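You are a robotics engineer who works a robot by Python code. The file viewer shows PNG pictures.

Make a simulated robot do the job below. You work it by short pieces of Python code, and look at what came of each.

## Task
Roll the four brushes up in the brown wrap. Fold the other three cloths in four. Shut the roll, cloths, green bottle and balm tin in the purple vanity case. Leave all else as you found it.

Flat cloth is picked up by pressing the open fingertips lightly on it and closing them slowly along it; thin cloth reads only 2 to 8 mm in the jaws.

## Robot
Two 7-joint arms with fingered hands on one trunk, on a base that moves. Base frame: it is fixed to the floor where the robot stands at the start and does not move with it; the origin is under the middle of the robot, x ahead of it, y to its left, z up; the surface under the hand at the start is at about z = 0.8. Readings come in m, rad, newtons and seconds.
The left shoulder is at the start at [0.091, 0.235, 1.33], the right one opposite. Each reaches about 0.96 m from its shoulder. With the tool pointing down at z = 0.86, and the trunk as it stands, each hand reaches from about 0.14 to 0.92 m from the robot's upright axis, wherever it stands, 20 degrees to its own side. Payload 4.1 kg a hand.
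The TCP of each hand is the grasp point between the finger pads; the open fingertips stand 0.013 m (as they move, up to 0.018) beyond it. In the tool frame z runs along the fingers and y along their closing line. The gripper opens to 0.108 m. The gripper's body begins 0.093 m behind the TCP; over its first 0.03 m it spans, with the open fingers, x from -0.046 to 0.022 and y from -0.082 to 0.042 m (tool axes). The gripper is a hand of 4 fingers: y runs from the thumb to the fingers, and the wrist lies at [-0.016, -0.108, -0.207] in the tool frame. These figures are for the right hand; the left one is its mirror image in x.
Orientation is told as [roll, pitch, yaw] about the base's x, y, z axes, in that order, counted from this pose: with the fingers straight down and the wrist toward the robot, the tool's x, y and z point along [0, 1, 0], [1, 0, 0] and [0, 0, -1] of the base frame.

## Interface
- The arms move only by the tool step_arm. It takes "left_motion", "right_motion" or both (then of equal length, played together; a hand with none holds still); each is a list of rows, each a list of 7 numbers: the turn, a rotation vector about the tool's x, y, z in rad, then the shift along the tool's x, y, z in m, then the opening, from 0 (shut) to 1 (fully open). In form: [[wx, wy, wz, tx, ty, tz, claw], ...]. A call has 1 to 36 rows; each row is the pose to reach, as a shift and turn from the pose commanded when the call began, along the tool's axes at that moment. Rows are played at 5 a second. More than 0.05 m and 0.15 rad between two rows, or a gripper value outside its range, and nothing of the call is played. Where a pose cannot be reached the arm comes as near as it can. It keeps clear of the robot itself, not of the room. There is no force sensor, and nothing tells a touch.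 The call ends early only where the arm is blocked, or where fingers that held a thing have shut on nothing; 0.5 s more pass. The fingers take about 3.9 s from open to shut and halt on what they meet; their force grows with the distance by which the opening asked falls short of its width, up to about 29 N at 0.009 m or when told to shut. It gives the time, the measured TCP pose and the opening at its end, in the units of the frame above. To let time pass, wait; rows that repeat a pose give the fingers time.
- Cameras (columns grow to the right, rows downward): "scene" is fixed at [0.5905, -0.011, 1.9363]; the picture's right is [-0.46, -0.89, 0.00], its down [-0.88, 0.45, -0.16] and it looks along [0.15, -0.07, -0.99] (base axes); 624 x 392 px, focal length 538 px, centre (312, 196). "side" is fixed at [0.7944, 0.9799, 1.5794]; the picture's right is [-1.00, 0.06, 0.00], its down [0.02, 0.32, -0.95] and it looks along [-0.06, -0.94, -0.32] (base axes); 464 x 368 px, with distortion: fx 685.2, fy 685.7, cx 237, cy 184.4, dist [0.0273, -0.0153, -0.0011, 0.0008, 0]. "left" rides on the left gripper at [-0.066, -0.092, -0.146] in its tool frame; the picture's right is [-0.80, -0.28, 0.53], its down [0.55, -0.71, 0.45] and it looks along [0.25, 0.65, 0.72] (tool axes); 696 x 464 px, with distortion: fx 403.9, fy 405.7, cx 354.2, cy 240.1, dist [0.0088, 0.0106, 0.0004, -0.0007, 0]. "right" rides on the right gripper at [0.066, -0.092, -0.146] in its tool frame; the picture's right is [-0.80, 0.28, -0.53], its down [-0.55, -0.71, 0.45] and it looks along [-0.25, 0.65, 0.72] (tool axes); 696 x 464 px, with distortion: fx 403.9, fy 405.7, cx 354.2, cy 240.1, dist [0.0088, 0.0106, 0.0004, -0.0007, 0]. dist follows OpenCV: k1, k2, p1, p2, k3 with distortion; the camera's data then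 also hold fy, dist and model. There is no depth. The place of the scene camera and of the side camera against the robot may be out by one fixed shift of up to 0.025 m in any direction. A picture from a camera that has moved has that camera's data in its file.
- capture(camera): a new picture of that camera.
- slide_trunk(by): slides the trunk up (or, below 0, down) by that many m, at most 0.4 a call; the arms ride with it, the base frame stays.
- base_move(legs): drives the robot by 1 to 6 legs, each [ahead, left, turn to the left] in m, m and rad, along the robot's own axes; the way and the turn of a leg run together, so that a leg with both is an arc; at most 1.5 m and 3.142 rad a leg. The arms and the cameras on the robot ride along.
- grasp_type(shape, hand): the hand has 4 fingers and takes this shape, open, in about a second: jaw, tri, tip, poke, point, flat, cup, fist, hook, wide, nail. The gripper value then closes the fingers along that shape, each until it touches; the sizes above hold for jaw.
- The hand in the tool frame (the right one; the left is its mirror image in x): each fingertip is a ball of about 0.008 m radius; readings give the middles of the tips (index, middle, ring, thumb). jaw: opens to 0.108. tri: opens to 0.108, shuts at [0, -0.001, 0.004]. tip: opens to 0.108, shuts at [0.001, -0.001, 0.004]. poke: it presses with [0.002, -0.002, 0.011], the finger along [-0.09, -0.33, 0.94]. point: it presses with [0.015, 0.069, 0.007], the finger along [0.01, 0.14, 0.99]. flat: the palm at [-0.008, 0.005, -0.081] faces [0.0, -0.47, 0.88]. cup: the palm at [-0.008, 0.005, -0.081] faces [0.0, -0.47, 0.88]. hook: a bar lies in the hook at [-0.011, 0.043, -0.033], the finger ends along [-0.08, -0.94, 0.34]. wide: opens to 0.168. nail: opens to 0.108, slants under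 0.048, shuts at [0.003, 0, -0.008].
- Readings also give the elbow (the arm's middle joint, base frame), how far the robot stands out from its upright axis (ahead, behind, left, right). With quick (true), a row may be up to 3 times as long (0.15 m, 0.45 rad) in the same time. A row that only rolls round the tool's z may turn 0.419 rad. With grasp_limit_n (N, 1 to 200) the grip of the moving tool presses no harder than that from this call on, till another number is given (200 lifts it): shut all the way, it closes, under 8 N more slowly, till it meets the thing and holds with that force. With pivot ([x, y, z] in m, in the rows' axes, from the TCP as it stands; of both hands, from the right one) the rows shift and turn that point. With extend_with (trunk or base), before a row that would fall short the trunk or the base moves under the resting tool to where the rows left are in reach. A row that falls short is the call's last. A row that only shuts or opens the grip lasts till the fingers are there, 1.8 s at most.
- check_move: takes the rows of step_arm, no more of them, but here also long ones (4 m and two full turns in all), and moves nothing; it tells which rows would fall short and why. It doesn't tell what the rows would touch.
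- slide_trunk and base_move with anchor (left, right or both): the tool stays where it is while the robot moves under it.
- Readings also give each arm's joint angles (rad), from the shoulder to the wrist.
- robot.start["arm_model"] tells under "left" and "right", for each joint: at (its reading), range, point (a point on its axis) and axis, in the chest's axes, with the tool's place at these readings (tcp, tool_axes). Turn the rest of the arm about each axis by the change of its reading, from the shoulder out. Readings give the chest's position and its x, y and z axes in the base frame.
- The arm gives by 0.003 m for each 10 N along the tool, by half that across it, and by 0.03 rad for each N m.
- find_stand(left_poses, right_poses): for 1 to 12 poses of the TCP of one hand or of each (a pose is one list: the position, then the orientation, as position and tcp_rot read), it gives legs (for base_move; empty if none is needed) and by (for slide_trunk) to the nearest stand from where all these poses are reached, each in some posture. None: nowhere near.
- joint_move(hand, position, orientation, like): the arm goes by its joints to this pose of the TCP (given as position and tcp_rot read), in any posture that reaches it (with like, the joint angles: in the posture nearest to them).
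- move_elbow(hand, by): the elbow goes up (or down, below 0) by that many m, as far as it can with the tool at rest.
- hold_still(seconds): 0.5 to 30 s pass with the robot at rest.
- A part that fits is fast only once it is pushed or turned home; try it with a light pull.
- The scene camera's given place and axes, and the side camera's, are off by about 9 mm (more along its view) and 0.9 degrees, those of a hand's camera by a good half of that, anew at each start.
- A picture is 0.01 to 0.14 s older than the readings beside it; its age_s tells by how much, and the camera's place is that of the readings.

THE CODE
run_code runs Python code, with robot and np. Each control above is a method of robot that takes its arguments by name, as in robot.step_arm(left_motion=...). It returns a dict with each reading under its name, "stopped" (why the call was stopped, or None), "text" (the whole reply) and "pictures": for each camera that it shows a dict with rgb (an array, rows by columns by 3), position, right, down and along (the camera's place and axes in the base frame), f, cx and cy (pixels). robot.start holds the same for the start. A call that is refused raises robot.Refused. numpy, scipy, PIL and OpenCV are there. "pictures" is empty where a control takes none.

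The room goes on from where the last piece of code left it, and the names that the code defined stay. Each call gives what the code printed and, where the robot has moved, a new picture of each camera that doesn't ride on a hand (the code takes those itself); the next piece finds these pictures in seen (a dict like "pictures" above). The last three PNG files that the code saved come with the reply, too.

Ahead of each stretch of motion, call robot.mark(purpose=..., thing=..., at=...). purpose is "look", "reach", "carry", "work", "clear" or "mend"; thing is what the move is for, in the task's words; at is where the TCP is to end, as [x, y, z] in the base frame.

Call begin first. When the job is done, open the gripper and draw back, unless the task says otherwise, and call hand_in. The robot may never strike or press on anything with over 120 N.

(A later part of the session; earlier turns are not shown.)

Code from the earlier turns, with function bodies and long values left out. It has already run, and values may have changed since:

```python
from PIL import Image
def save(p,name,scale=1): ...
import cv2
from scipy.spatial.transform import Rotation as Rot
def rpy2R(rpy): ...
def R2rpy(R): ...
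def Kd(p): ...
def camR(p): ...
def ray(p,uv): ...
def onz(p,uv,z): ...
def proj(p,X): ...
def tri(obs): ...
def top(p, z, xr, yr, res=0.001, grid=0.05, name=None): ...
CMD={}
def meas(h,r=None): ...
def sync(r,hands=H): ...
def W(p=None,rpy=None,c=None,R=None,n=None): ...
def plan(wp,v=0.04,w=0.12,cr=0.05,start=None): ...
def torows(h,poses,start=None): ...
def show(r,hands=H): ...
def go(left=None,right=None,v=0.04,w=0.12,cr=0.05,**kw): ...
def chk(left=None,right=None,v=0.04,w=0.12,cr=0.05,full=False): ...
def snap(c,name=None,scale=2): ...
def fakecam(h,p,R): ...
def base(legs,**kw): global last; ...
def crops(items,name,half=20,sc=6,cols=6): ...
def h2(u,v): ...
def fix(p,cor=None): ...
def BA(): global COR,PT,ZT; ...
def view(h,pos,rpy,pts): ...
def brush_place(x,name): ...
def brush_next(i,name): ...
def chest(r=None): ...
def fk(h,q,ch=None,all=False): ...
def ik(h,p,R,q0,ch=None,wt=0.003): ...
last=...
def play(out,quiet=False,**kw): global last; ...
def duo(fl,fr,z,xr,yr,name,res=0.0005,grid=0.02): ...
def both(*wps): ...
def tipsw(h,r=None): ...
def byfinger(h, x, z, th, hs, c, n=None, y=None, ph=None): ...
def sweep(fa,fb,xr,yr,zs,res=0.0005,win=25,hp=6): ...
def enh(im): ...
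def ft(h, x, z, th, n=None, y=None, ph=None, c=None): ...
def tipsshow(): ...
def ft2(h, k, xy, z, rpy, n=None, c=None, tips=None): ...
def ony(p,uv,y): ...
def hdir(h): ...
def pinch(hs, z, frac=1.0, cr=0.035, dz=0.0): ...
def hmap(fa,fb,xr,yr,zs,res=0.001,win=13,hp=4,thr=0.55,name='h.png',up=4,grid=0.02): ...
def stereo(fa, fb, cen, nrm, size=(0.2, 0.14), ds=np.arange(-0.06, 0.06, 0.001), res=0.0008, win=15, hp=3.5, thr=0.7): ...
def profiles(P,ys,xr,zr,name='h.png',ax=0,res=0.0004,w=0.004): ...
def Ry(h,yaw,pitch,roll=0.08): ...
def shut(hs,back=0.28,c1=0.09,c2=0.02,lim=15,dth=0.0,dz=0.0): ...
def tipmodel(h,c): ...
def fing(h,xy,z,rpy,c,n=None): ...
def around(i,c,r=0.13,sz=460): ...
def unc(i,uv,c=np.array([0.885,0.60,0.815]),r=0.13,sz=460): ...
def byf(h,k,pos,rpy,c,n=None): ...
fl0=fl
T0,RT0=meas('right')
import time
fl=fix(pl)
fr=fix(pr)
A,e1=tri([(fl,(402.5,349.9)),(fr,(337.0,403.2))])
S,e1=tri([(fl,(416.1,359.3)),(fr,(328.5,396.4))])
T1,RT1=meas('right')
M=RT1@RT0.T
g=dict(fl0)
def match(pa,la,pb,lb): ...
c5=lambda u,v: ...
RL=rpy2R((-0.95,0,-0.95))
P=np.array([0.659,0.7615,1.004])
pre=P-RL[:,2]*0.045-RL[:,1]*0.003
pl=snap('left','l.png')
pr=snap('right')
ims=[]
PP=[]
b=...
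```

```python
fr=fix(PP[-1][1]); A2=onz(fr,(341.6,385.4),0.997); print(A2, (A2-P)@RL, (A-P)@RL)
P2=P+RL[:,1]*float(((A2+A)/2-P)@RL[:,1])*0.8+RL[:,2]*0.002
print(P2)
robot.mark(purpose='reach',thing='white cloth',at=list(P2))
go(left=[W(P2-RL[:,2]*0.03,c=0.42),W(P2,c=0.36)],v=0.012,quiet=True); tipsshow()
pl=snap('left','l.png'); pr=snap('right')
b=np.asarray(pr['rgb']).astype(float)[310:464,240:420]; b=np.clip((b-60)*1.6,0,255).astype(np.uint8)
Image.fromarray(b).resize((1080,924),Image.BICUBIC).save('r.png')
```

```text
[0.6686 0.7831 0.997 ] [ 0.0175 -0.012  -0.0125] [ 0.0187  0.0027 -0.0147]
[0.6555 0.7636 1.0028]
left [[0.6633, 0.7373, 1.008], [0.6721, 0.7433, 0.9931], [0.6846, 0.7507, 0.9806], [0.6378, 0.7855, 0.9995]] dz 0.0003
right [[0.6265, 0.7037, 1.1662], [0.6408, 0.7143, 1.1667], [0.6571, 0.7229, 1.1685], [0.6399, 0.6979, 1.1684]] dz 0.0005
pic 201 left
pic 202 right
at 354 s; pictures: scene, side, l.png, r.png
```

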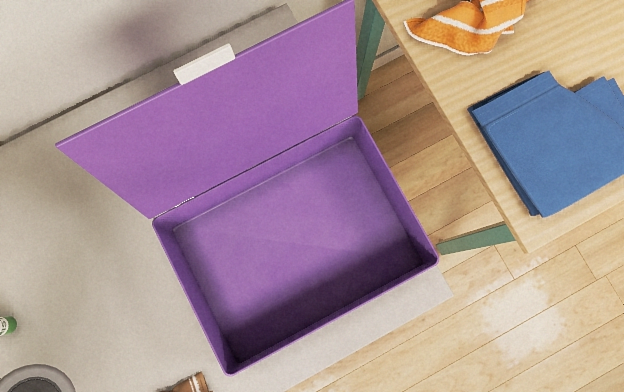

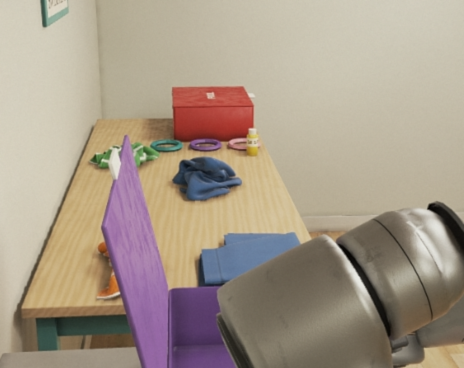

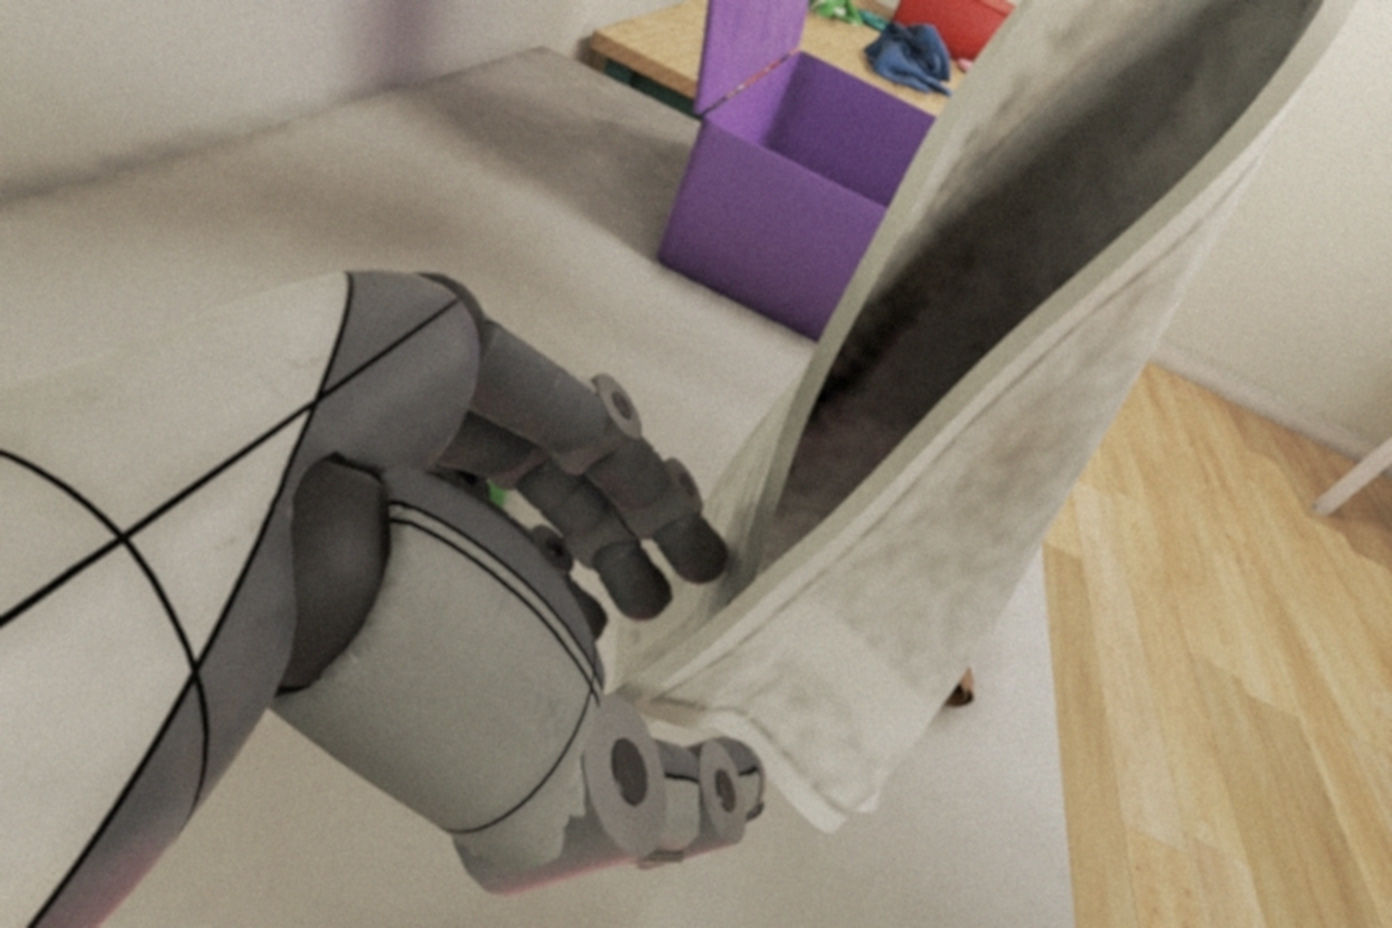

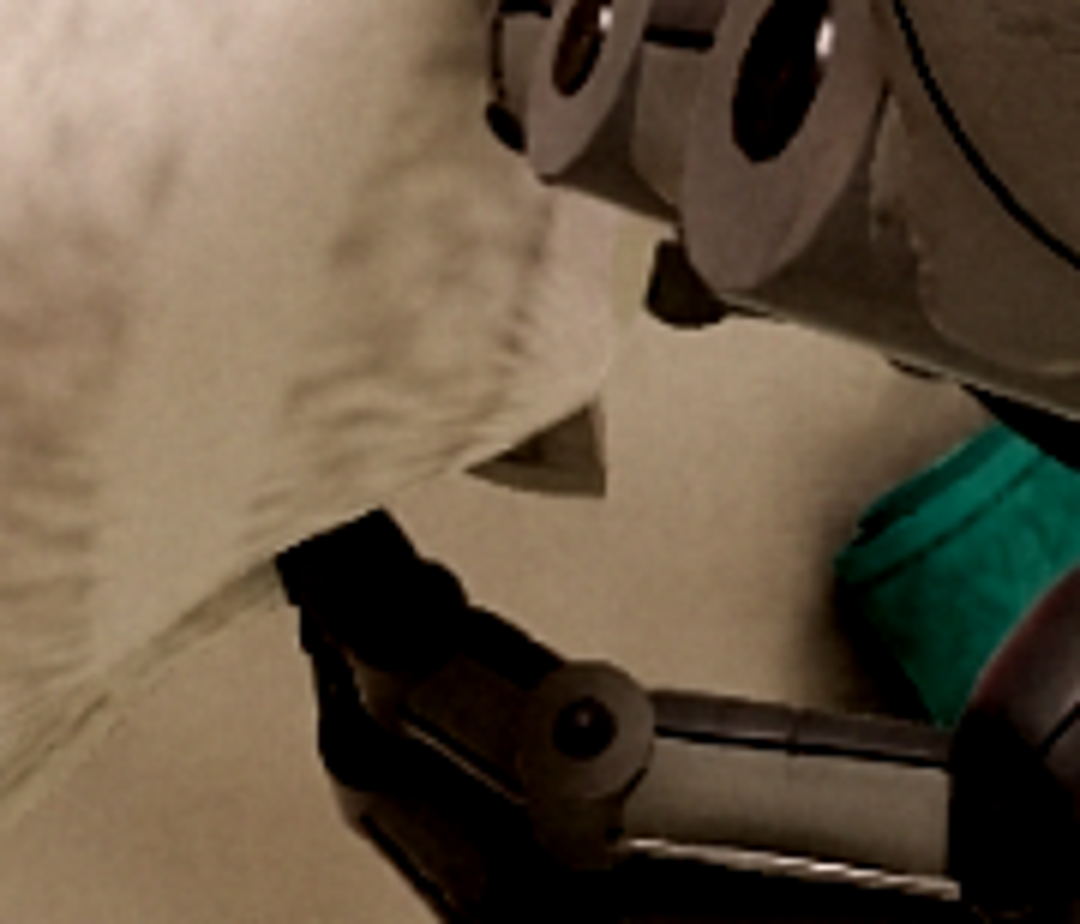

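```python
fl=fix(pl); fr=fix(pr)
A3,e1=tri([(fl,h2(612,692)),(fr,(240+605/6-0.4,310+496/6-0.4))]); print(A3,e1,(A3-P2)@RL)
P3=P2+RL[:,2]*0.004-RL[:,0]*0.001
go(left=[W(P3,c=0.12),W(P3,c=0.0,n=3)],cr=0.04,quiet=True,grasp_limit_n=15); tipsshow(); print(last['left_width'],last['right_width'])
pl=snap('left','l.png')
```

```text
[0.6701 0.7787 0.9981] [0.002995304518129746, 0.00299530451812978] [ 0.0158 -0.0039 -0.014 ]
left [[0.6509, 0.7494, 1.0067], [0.6604, 0.7556, 0.993], [0.6699, 0.7657, 0.98], [0.6474, 0.7631, 1.0021]] dz 0.0004
right [[0.6264, 0.7038, 1.1662], [0.6407, 0.7144, 1.1667], [0.657, 0.723, 1.1685], [0.6398, 0.698, 1.1684]] dz 0.0005
0.0042 0.003
pic 203 left
at 358 s; pictures: scene, side, l.png
```

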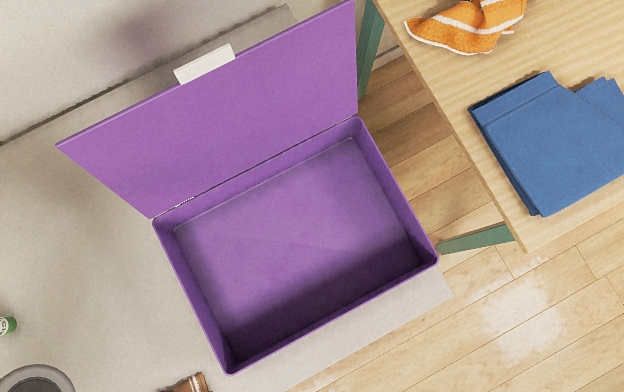

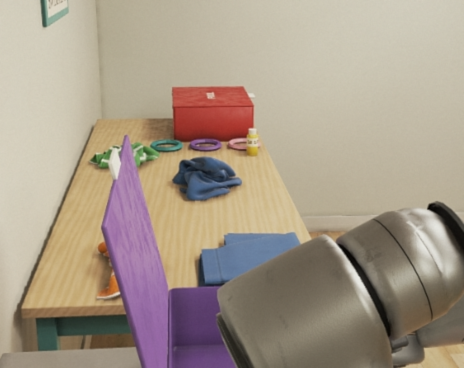

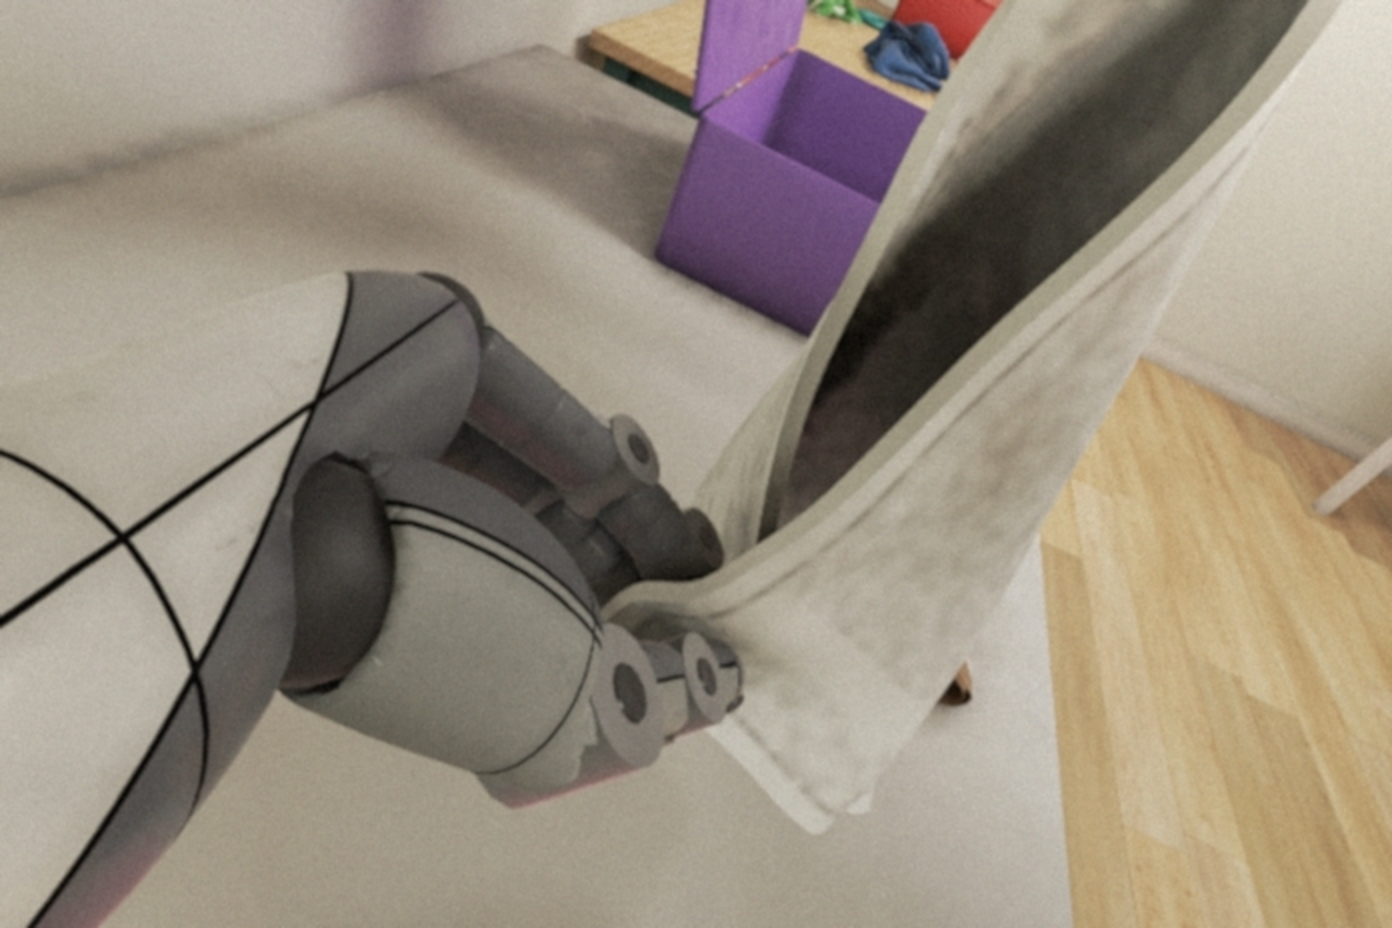

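```python
Rp=[np.array(x) for x in [(0.635,0.685,1.155),(0.61,0.665,1.125),(0.57,0.65,1.085)]]
rel=[np.array(x) for x in [(0.01,0.122,-0.137),(0,0.171,-0.073),(0,0.19,0)]]
R_=[W(p,r) for p,r in zip(Rp,[(0.07,0,1.55),(0.08,0,0.75),(0.08,0.05,0)])]
L_=[W(p+q,r) for p,q,r in zip(Rp,rel,[(-0.72,0,-0.65),(-0.42,0,-0.32),(-0.08,0.05,0)])]
print(chk(L_,R_)['text'][:200])
from scipy.spatial.transform import Slerp
def interp(h,ws,n=10):
    ps=[CMD[h][0]]+[w['p'] for w in ws]; Rs=[CMD[h][1]]+[w['R'] for w in ws]
    t=np.linspace(0,len(ws),n*len(ws)+1); sl=Slerp(range(len(Rs)),Rot.from_matrix(Rs))(t).as_matrix()
    return np.c_[[np.interp(t,range(len(ps)),np.array(ps)[:,k]) for k in range(3)]].T,sl
pa,Ra=interp('left',L_); pb,Rb=interp('right',R_)
ca=pa+Ra@np.array([-0.066,-0.092,-0.146]); cb=pb+Rb@np.array([0.066,-0.092,-0.146])
print(np.linalg.norm(ca-cb,axis=1).round(3)); print(np.linalg.norm(pa-pb,axis=1).round(3)); print(np.linalg.norm(ca-(pb+Rb@np.array([0,0.04,-0.06])),axis=1).round(3))
```

```text
21 rows: left hand would fall short: row 16, 17, 18, 19, 20, 21 (row 16: joint 3, 4 at its end (1 is at the shoulder); short by 0.009 m and 0.07 rad; the last pose is in reach with the trunk moved by -0.05 m; with extend_with the robot looks for a place from which the rows are in reach)
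right hand would fall short: row 15, 16, 17, 18, 19, 20, 21 (row 15: joint 3, 4 at its end (1 is at the shoulder); short by 0.006 m and 0.087 rad; another posture of the arm reaches the last pose; with extend_with the robot looks for a place from which the rows are in reach)
left fingertips at the last pose, as now bent (base frame): [[0.578, 0.831, 1.081], [0.578, 0.851, 1.081], [0.574, 0.869, 1.083], [0.565, 0.839, 1.083]]
right fingertips at the last pose, as now bent (base frame): [[0.58, 0.661, 1.08], [0.578, 0.642, 1.081], [0.574, 0.625, 1.083], [0.567, 0.654, 1.084]]
left hand would fall short: row 16, 17, 18, 19, 20, 21 (row 16: joint 3, 4 at its end (1 is at the shoulder); short by 0.009 m and 0.07 rad; the last pose is in reach with the trunk moved by -0.05 m; 
[0.341 0.343 0.344 0.345 0.345 0.344 0.344 0.342 0.34  0.338 0.334 0.326 0.317 0.308 0.298 0.288 0.278 0.267 0.255 0.244 0.232 0.216 0.2   0.184 0.169 0.153
 0.138 0.123 0.109 0.095 0.082]
[0.18  0.179 0.179 0.178 0.178 0.179 0.179 0.18  0.181 0.182 0.184 0.182 0.181 0.181 0.18  0.18  0.181 0.181 0.183 0.184 0.186 0.185 0.184 0.184 0.184 0.184
 0.185 0.186 0.187 0.188 0.19 ]
[0.182 0.179 0.177 0.176 0.175 0.175 0.176 0.177 0.179 0.182 0.185 0.185 0.186 0.188 0.191 0.194 0.197 0.201 0.206 0.21  0.214 0.214 0.214 0.214 0.214 0.214
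 0.214 0.214 0.214 0.214 0.213]
at 359 s; pictures: scene, side
```

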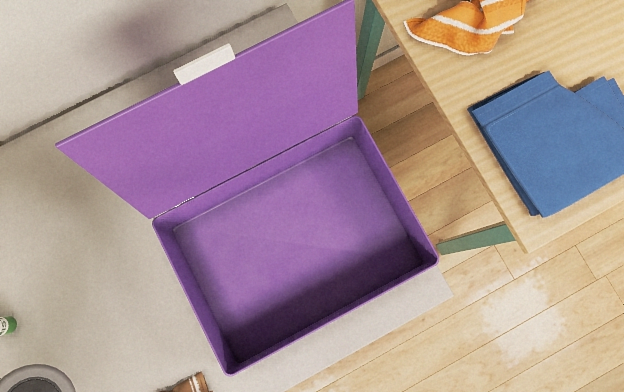

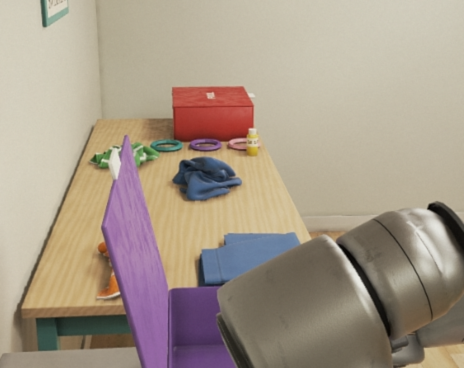

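```python
Rp=[np.array(x) for x in [(0.645,0.688,1.155),(0.65,0.672,1.12),(0.645,0.655,1.075)]]
R_=[W(p,r) for p,r in zip(Rp,[(0.07,0,1.55),(0.08,0,0.75),(0.08,0.05,0)])]
L_=[W(p+q,r) for p,q,r in zip(Rp,rel,[(-0.72,0,-0.65),(-0.42,0,-0.32),(-0.08,0.05,0)])]
ex=[((0.60,1.035),0.1),((0.62,0.97),0.2),((0.69,0.90),0.3),((0.76,0.87),0.3),((0.72,0.885),-0.1),((0.65,0.87),-0.5),((0.60,0.83),-0.7)]
R2=R_+[W((x,0.655,z),(0.08,p,0)) for (x,z),p in ex]; L2=L_+[W((x,0.845,z),(-0.08,p,0)) for (x,z),p in ex]
r=chk(L_,R_)
import io,contextlib
try: r=chk(L2,R2)
except Exception as e_: print(e_)
```

```text
21 rows: left hand would fall short: row 20, 21 (row 20: joint 3, 4 at its end (1 is at the shoulder); short by 0.006 m and 0.07 rad; another posture of the arm reaches the last pose; with extend_with the robot looks for a place from which the rows are in reach)
left fingertips at the last pose, as now bent (base frame): [[0.653, 0.836, 1.072], [0.653, 0.856, 1.071], [0.649, 0.874, 1.073], [0.64, 0.844, 1.074]]
right fingertips at the last pose, as now bent (base frame): [[0.656, 0.666, 1.07], [0.654, 0.647, 1.071], [0.649, 0.63, 1.073], [0.642, 0.659, 1.074]]
40 rows: left hand would fall short: row 18, 19, 20, 21, 22 (row 18: joint 3, 4 at its end (1 is at the shoulder); short by 0.003 m and 0.052 rad; another posture of the arm reaches the last pose; with extend_with the robot looks for a place from which the rows are in reach)
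right hand would fall short: row 21, 22 (row 21: joint 3, 4 at its end (1 is at the shoulder); short by 0.043 m and 0.035 rad; another posture of the arm reaches the last pose; with extend_with the robot looks for a place from which the rows are in reach)
left fingertips at the last pose, as now bent (base frame): [[0.609, 0.836, 0.834], [0.609, 0.856, 0.833], [0.605, 0.874, 0.832], [0.598, 0.844, 0.826]]
right fingertips at the last pose, as now bent (base frame): [[0.611, 0.666, 0.834], [0.609, 0.646, 0.833], [0.605, 0.629, 0.831], [0.598, 0.658, 0.827]]
at 359 s; pictures: scene, side
```

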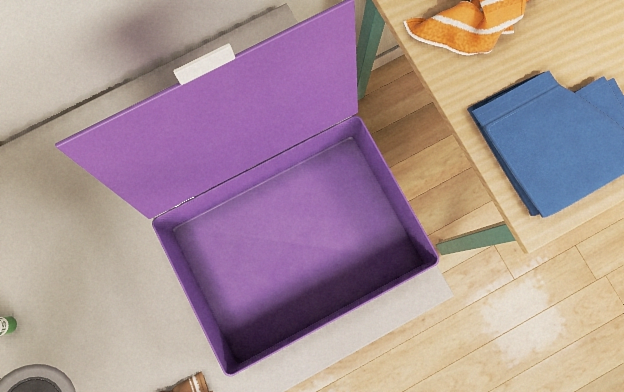

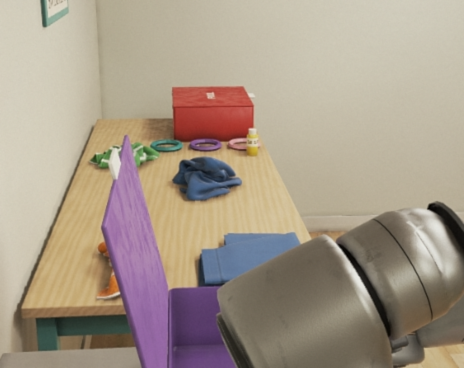

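```python
Rp=[np.array(x) for x in [(0.645,0.688,1.155),(0.65,0.672,1.12),(0.64,0.655,1.07)]]
R_=[W(p,r) for p,r in zip(Rp,[(0.07,0.05,1.55),(0.08,0.15,0.75),(0.08,0.25,0)])]
L_=[W(p+q,r) for p,q,r in zip(Rp,rel,[(-0.72,0.05,-0.65),(-0.42,0.15,-0.32),(-0.08,0.25,0)])]
ex=[((0.615,1.03),0.32),((0.64,0.96),0.35),((0.70,0.90),0.35),((0.77,0.87),0.3),((0.72,0.885),-0.1),((0.65,0.87),-0.5),((0.60,0.83),-0.7)]
R2=R_+[W((x,0.655,z),(0.08,p,0)) for (x,z),p in ex]; L2=L_+[W((x,0.845,z),(-0.08,p,0)) for (x,z),p in ex]
r=chk(L2,R2)
```

```text
39 rows: every row is in reach
left fingertips at the last pose, as now bent (base frame): [[0.609, 0.836, 0.834], [0.609, 0.856, 0.833], [0.605, 0.874, 0.832], [0.598, 0.844, 0.826]]
right fingertips at the last pose, as now bent (base frame): [[0.611, 0.666, 0.834], [0.609, 0.646, 0.833], [0.605, 0.629, 0.831], [0.598, 0.658, 0.827]]
at 359 s; pictures: scene, side
```

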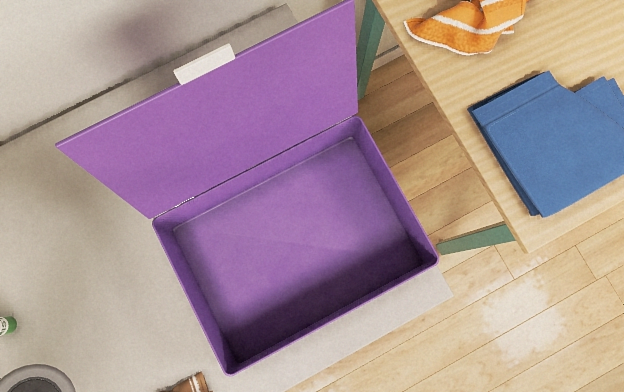

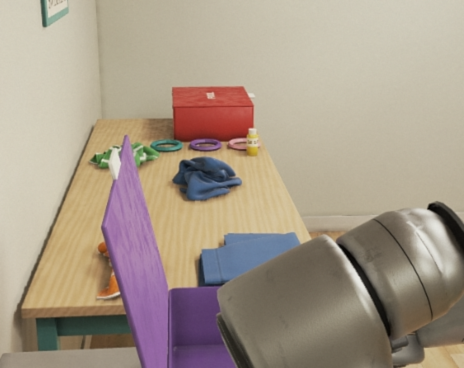

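```python
robot.mark(purpose='work',thing='white cloth',at=[0.64,0.845,1.07])
go(left=L_,right=R_,v=0.03,w=0.11,quiet=True); tipsshow(); print(last['left_width'],last['right_width'])
pl=snap('left','l.png'); pr=snap('right','r.png')
```

```text
left [[0.6486, 0.835, 1.0635], [0.6474, 0.8549, 1.063], [0.6427, 0.8737, 1.0673], [0.6369, 0.8429, 1.0699]] dz 0.0001
right [[0.6477, 0.6668, 1.0639], [0.6479, 0.6461, 1.0635], [0.6431, 0.6293, 1.0668], [0.6365, 0.6589, 1.0691]] dz 0.0004
0.0008 0.0015
pic 204 left
pic 205 right
at 365 s; pictures: scene, side, l.png, r.png
```

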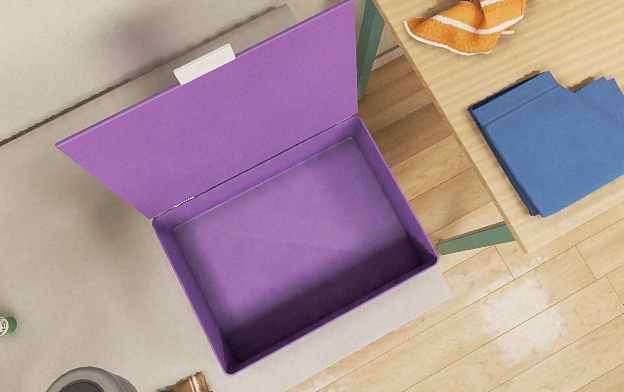

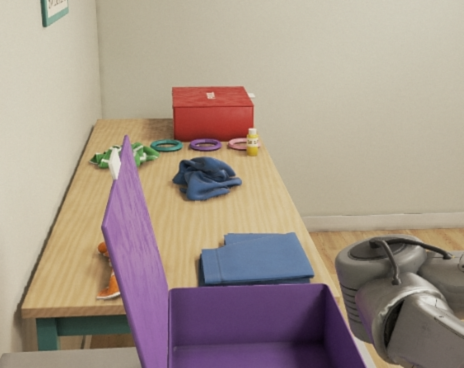

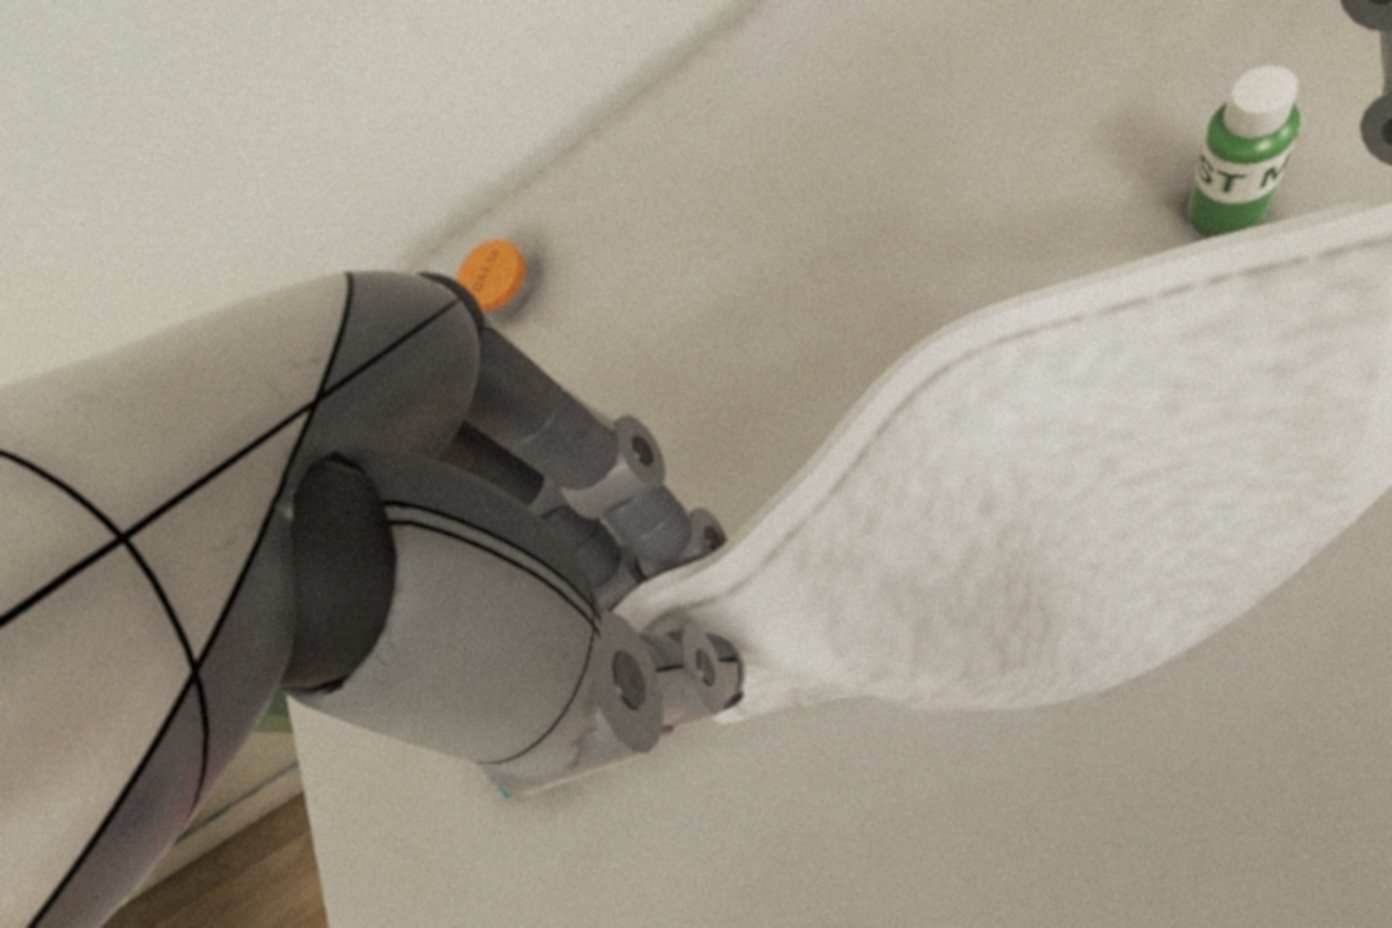

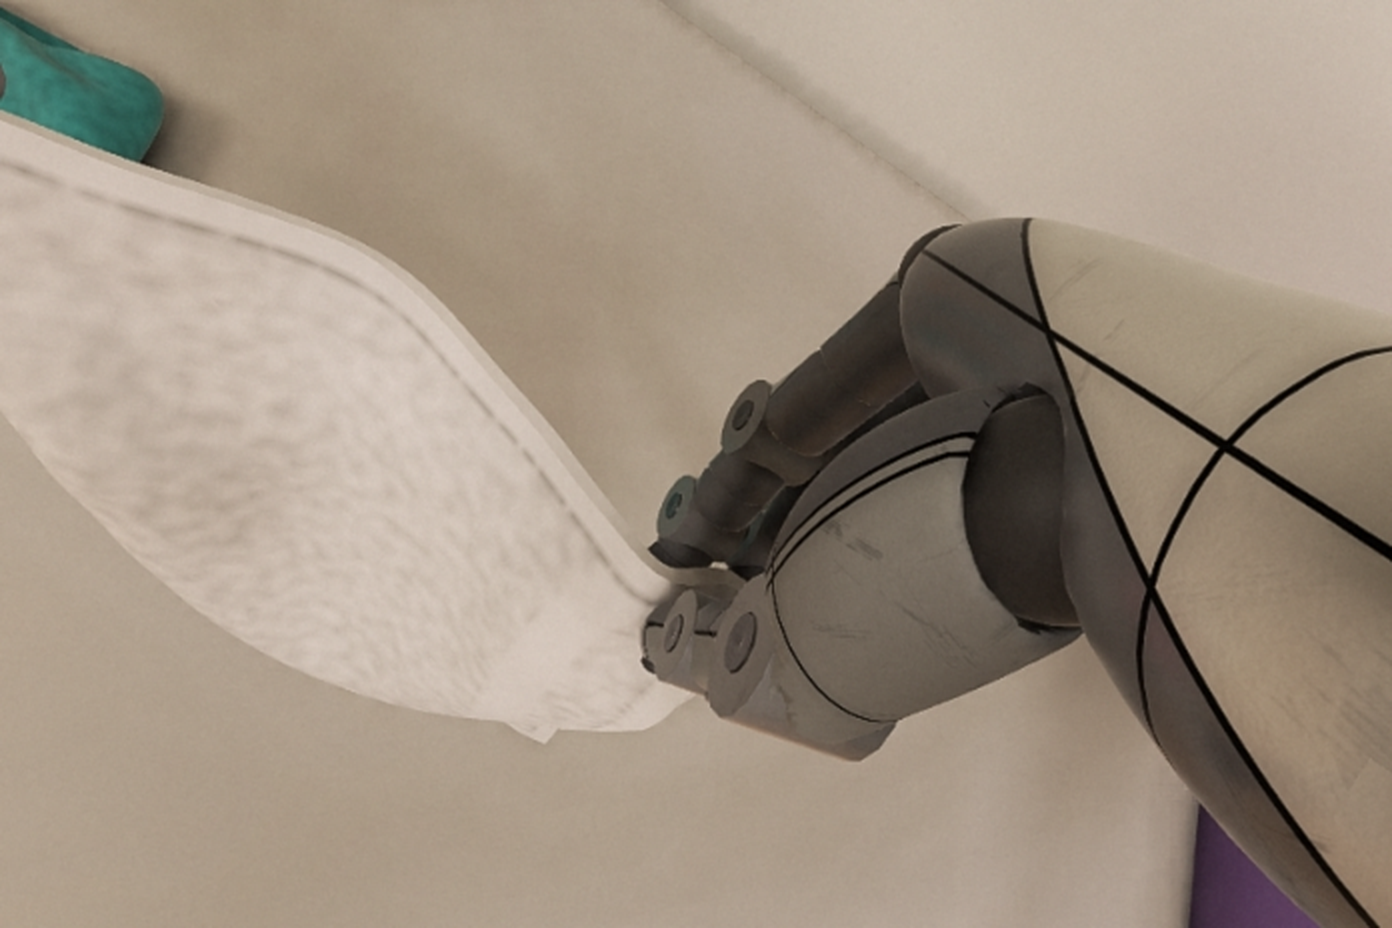

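```python
fl=fix(pl); fr=fix(pr)
for uv in [(545,743),(500,722),(400,700),(300,672),(200,618),(100,520),(0,412),(645,728)]:
    print('R',uv,[np.round(onz(fr,h2(*uv),z),3).tolist() for z in (0.84,0.90,0.96)])
for uv in [(720,720),(870,700),(1000,710),(1100,690),(1200,635),(1300,565),(1392,487)]:
    print('L',uv,[np.round(onz(fl,h2(*uv),z),3).tolist() for z in (0.84,0.90,0.96)])
match(fl,[h2(*u) for u in [(800,480),(880,380),(960,322),(1050,290),(1150,262),(1300,222)]],fr,[h2(*u) for u in [(0,112),(150,168),(340,232),(410,280),(520,405),(640,545)]])
a=onz(fl,h2(1000,710),0.84); 
Z=hmap(fl,fr,(0.55,0.72),(0.62,0.88),np.arange(0.83,1.09,0.002),up=4,win=11)
```

```text
R (545, 743) [[0.629, 0.634, 0.84], [0.623, 0.644, 0.9], [0.616, 0.655, 0.96]]
R (500, 722) [[0.628, 0.657, 0.84], [0.622, 0.664, 0.9], [0.616, 0.672, 0.96]]
R (400, 700) [[0.618, 0.701, 0.84], [0.613, 0.702, 0.9], [0.608, 0.703, 0.96]]
R (300, 672) [[0.61, 0.744, 0.84], [0.606, 0.738, 0.9], [0.603, 0.732, 0.96]]
R (200, 618) [[0.612, 0.79, 0.84], [0.608, 0.777, 0.9], [0.604, 0.765, 0.96]]
R (100, 520) [[0.629, 0.845, 0.84], [0.622, 0.824, 0.9], [0.616, 0.803, 0.96]]
R (0, 412) [[0.649, 0.9, 0.84], [0.64, 0.871, 0.9], [0.63, 0.842, 0.96]]
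R (645, 728) [[0.656, 0.592, 0.84], [0.646, 0.609, 0.9], [0.635, 0.626, 0.96]]
L (720, 720) [[0.674, 0.923, 0.84], [0.661, 0.902, 0.9], [0.648, 0.882, 0.96]]
L (870, 700) [[0.649, 0.849, 0.84], [0.64, 0.84, 0.9], [0.631, 0.83, 0.96]]
L (1000, 710) [[0.619, 0.798, 0.84], [0.615, 0.797, 0.9], [0.61, 0.795, 0.96]]
L (1100, 690) [[0.609, 0.757, 0.84], [0.605, 0.761, 0.9], [0.602, 0.766, 0.96]]
L (1200, 635) [[0.611, 0.71, 0.84], [0.607, 0.722, 0.9], [0.604, 0.733, 0.96]]
L (1300, 565) [[0.618, 0.662, 0.84], [0.614, 0.681, 0.9], [0.609, 0.699, 0.96]]
L (1392, 487) [[0.629, 0.616, 0.84], [0.623, 0.641, 0.9], [0.617, 0.667, 0.96]]
[400. 240.] [0.6525 0.8022 1.096 ] [0. 0.]
[440. 190.] [0.6732 0.7779 1.0743] [0. 0.]
[480. 161.] [0.6892 0.7519 1.0478] [0. 0.]
[525. 145.] [0.6411 0.7556 1.1336] [0. 0.]
[575. 131.] [0.6686 0.7161 1.065 ] [0. 0.]
[650. 111.] [0.6586 0.691  1.0664] [0. 0.]
at 365 s; pictures: h.png
```

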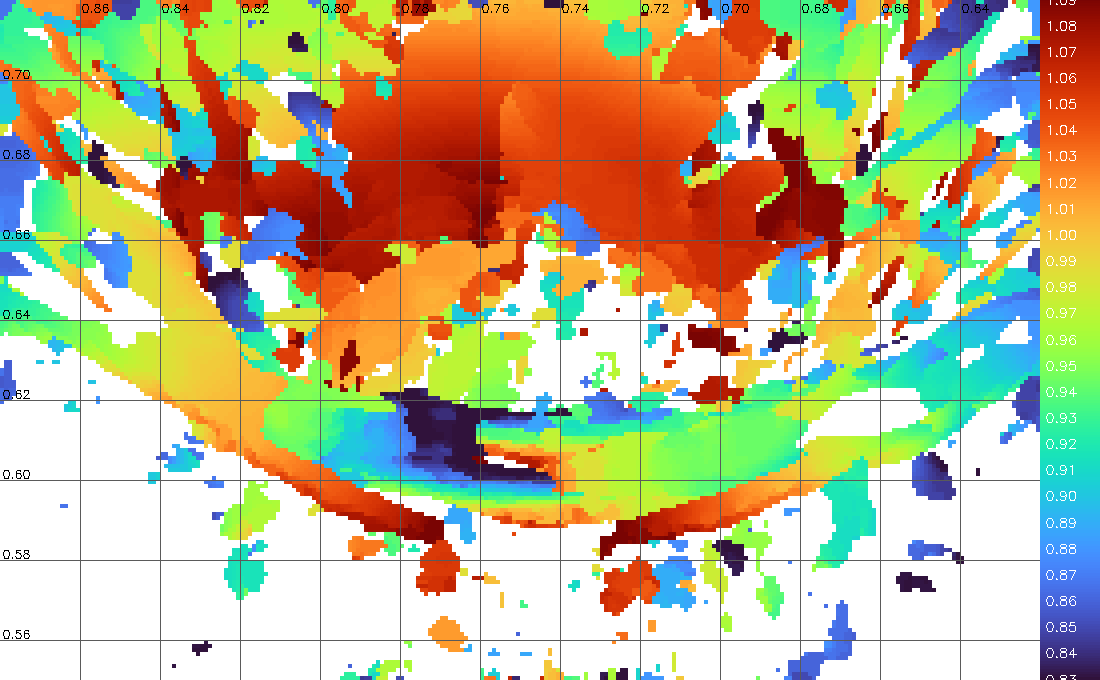

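```python
ex=[((0.61,1.05),0.36),((0.625,1.02),0.36),((0.685,0.965),0.38),((0.745,0.912),0.40),((0.785,0.878),0.40)]
R_=[W((x,0.651,z),(0.08,p,0)) for (x,z),p in ex]; L_=[W((x,0.850,z),(-0.08,p,0)) for (x,z),p in ex]
r=chk(L_,R_)
if 'every row' in r['text']:
    robot.mark(purpose='work',thing='white cloth',at=[0.785,0.85,0.878])
    go(left=L_,right=R_,v=0.022,quiet=True); tipsshow(); print(last['left_width'],last['right_width'])
    pl=snap('left','l.png'); pr=snap('right','r.png')
```

```text
9 rows: every row is in reach
left fingertips at the last pose, as now bent (base frame): [[0.792, 0.841, 0.871], [0.791, 0.861, 0.87], [0.788, 0.879, 0.875], [0.781, 0.849, 0.878]]
right fingertips at the last pose, as now bent (base frame): [[0.793, 0.663, 0.871], [0.792, 0.642, 0.87], [0.788, 0.625, 0.875], [0.781, 0.654, 0.878]]
left [[0.7919, 0.8413, 0.8717], [0.7917, 0.8618, 0.871], [0.787, 0.8802, 0.8753], [0.7803, 0.8491, 0.879]] dz 0.0004
right [[0.7917, 0.6623, 0.8709], [0.7904, 0.6435, 0.8697], [0.7853, 0.6249, 0.8758], [0.7809, 0.6544, 0.8784]] dz 0.0006
0.0011 0.0
pic 206 left
pic 207 right
at 369 s; pictures: scene, side, l.png, r.png
```

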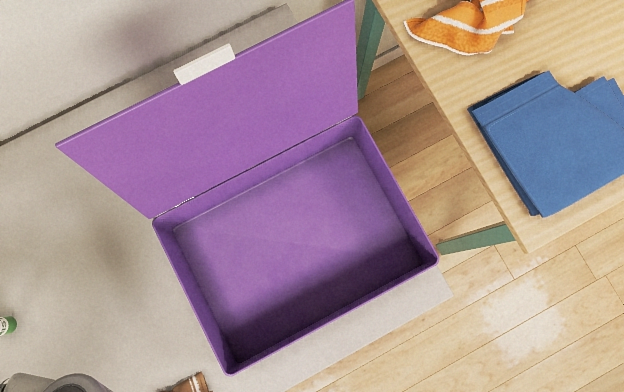

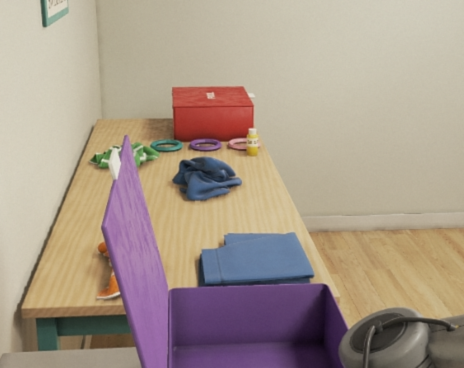

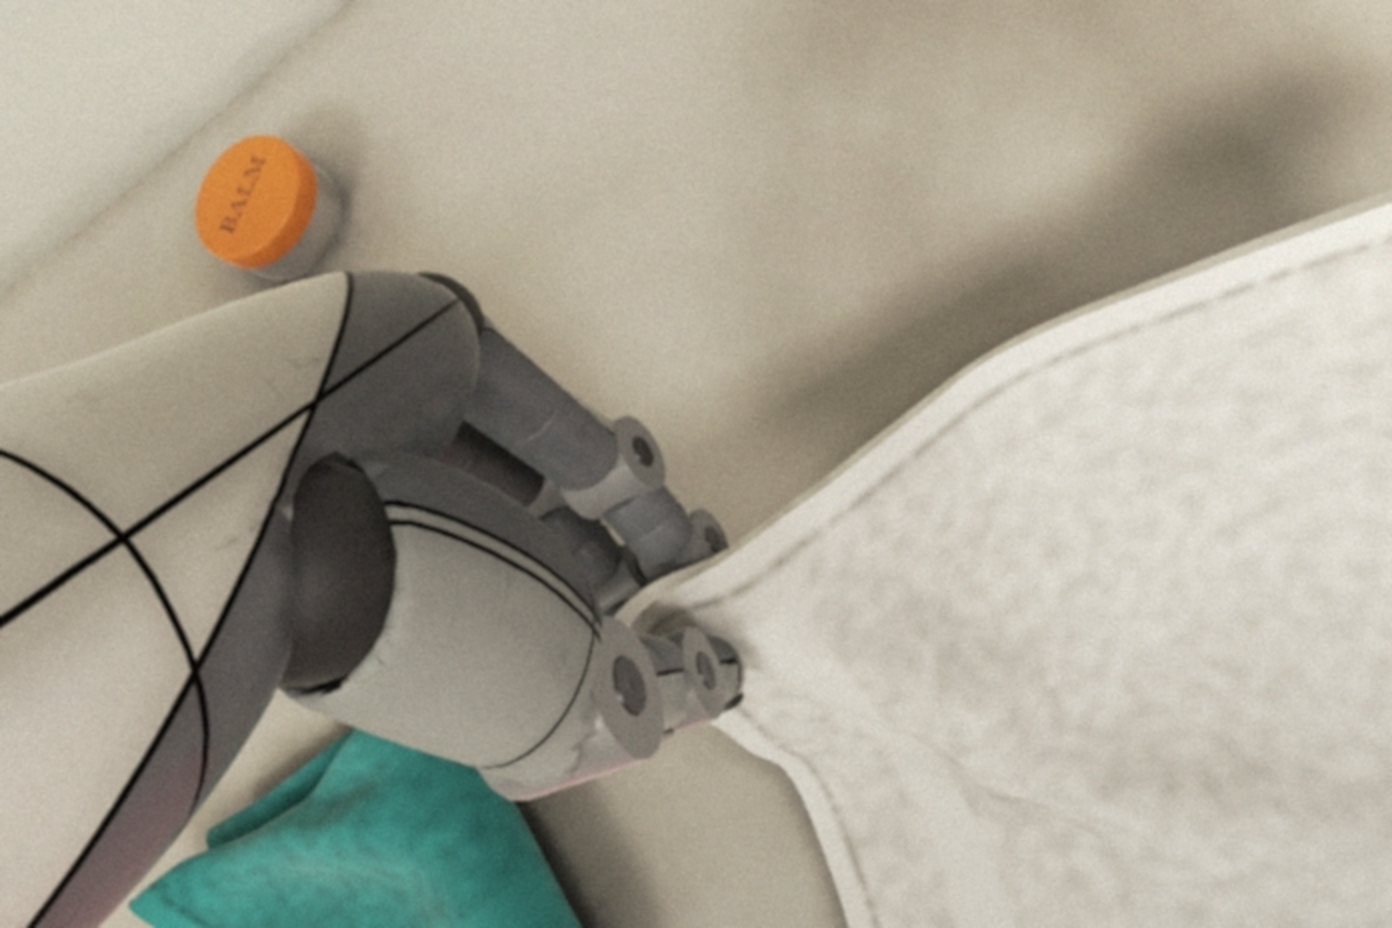

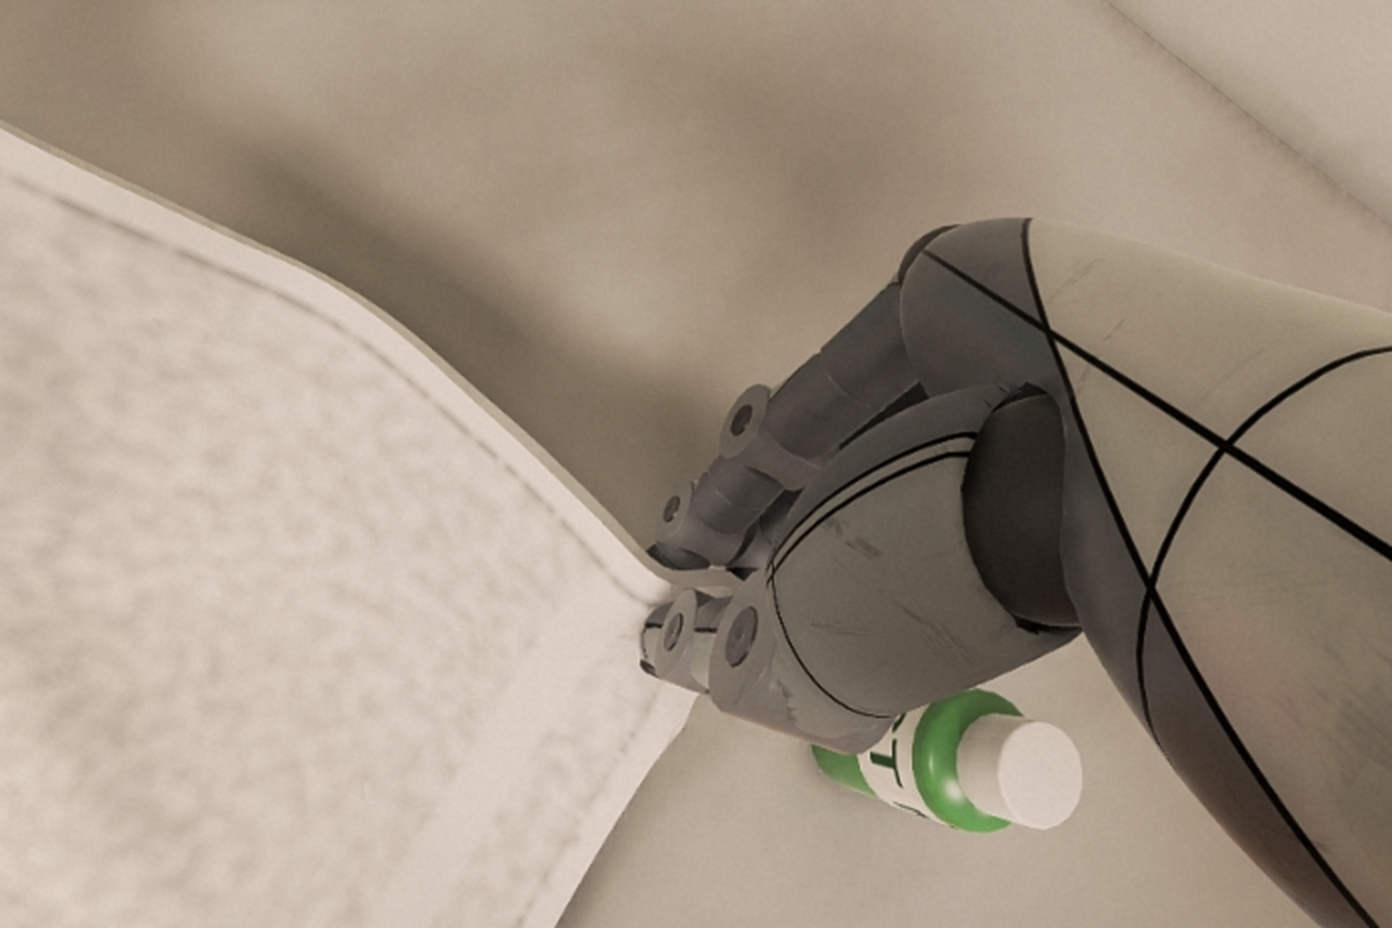

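```python
ex=[((0.755,0.893),0.25),((0.70,0.895),0.05),((0.66,0.885),-0.1)]
R_=[W((x,0.651,z),(0.08,p,0)) for (x,z),p in ex]; L_=[W((x,0.850,z),(-0.08,p,0)) for (x,z),p in ex]
robot.mark(purpose='work',thing='white cloth',at=[0.61,0.85,0.827])
go(left=L_,right=R_,v=0.02,quiet=True); tipsshow(); print(last['left_width'],last['right_width'])
pl=snap('left','l.png'); pr=snap('right','r.png'); fl=fix(pl); fr=fix(pr)
duo(fl,fr,0.804,(0.52,0.80),(0.58,0.92),'d.png')
```

```text
left [[0.6685, 0.8411, 0.8824], [0.6689, 0.8606, 0.8813], [0.6629, 0.8797, 0.8836], [0.6568, 0.8495, 0.8831]] dz 0.0002
right [[0.6699, 0.6627, 0.8823], [0.6694, 0.6439, 0.8807], [0.662, 0.6253, 0.8836], [0.6569, 0.6548, 0.8837]] dz 0.0006
0.0008 0.0
pic 208 left
pic 209 right
at 372 s; pictures: scene, side, l.png, r.png, d.png
```

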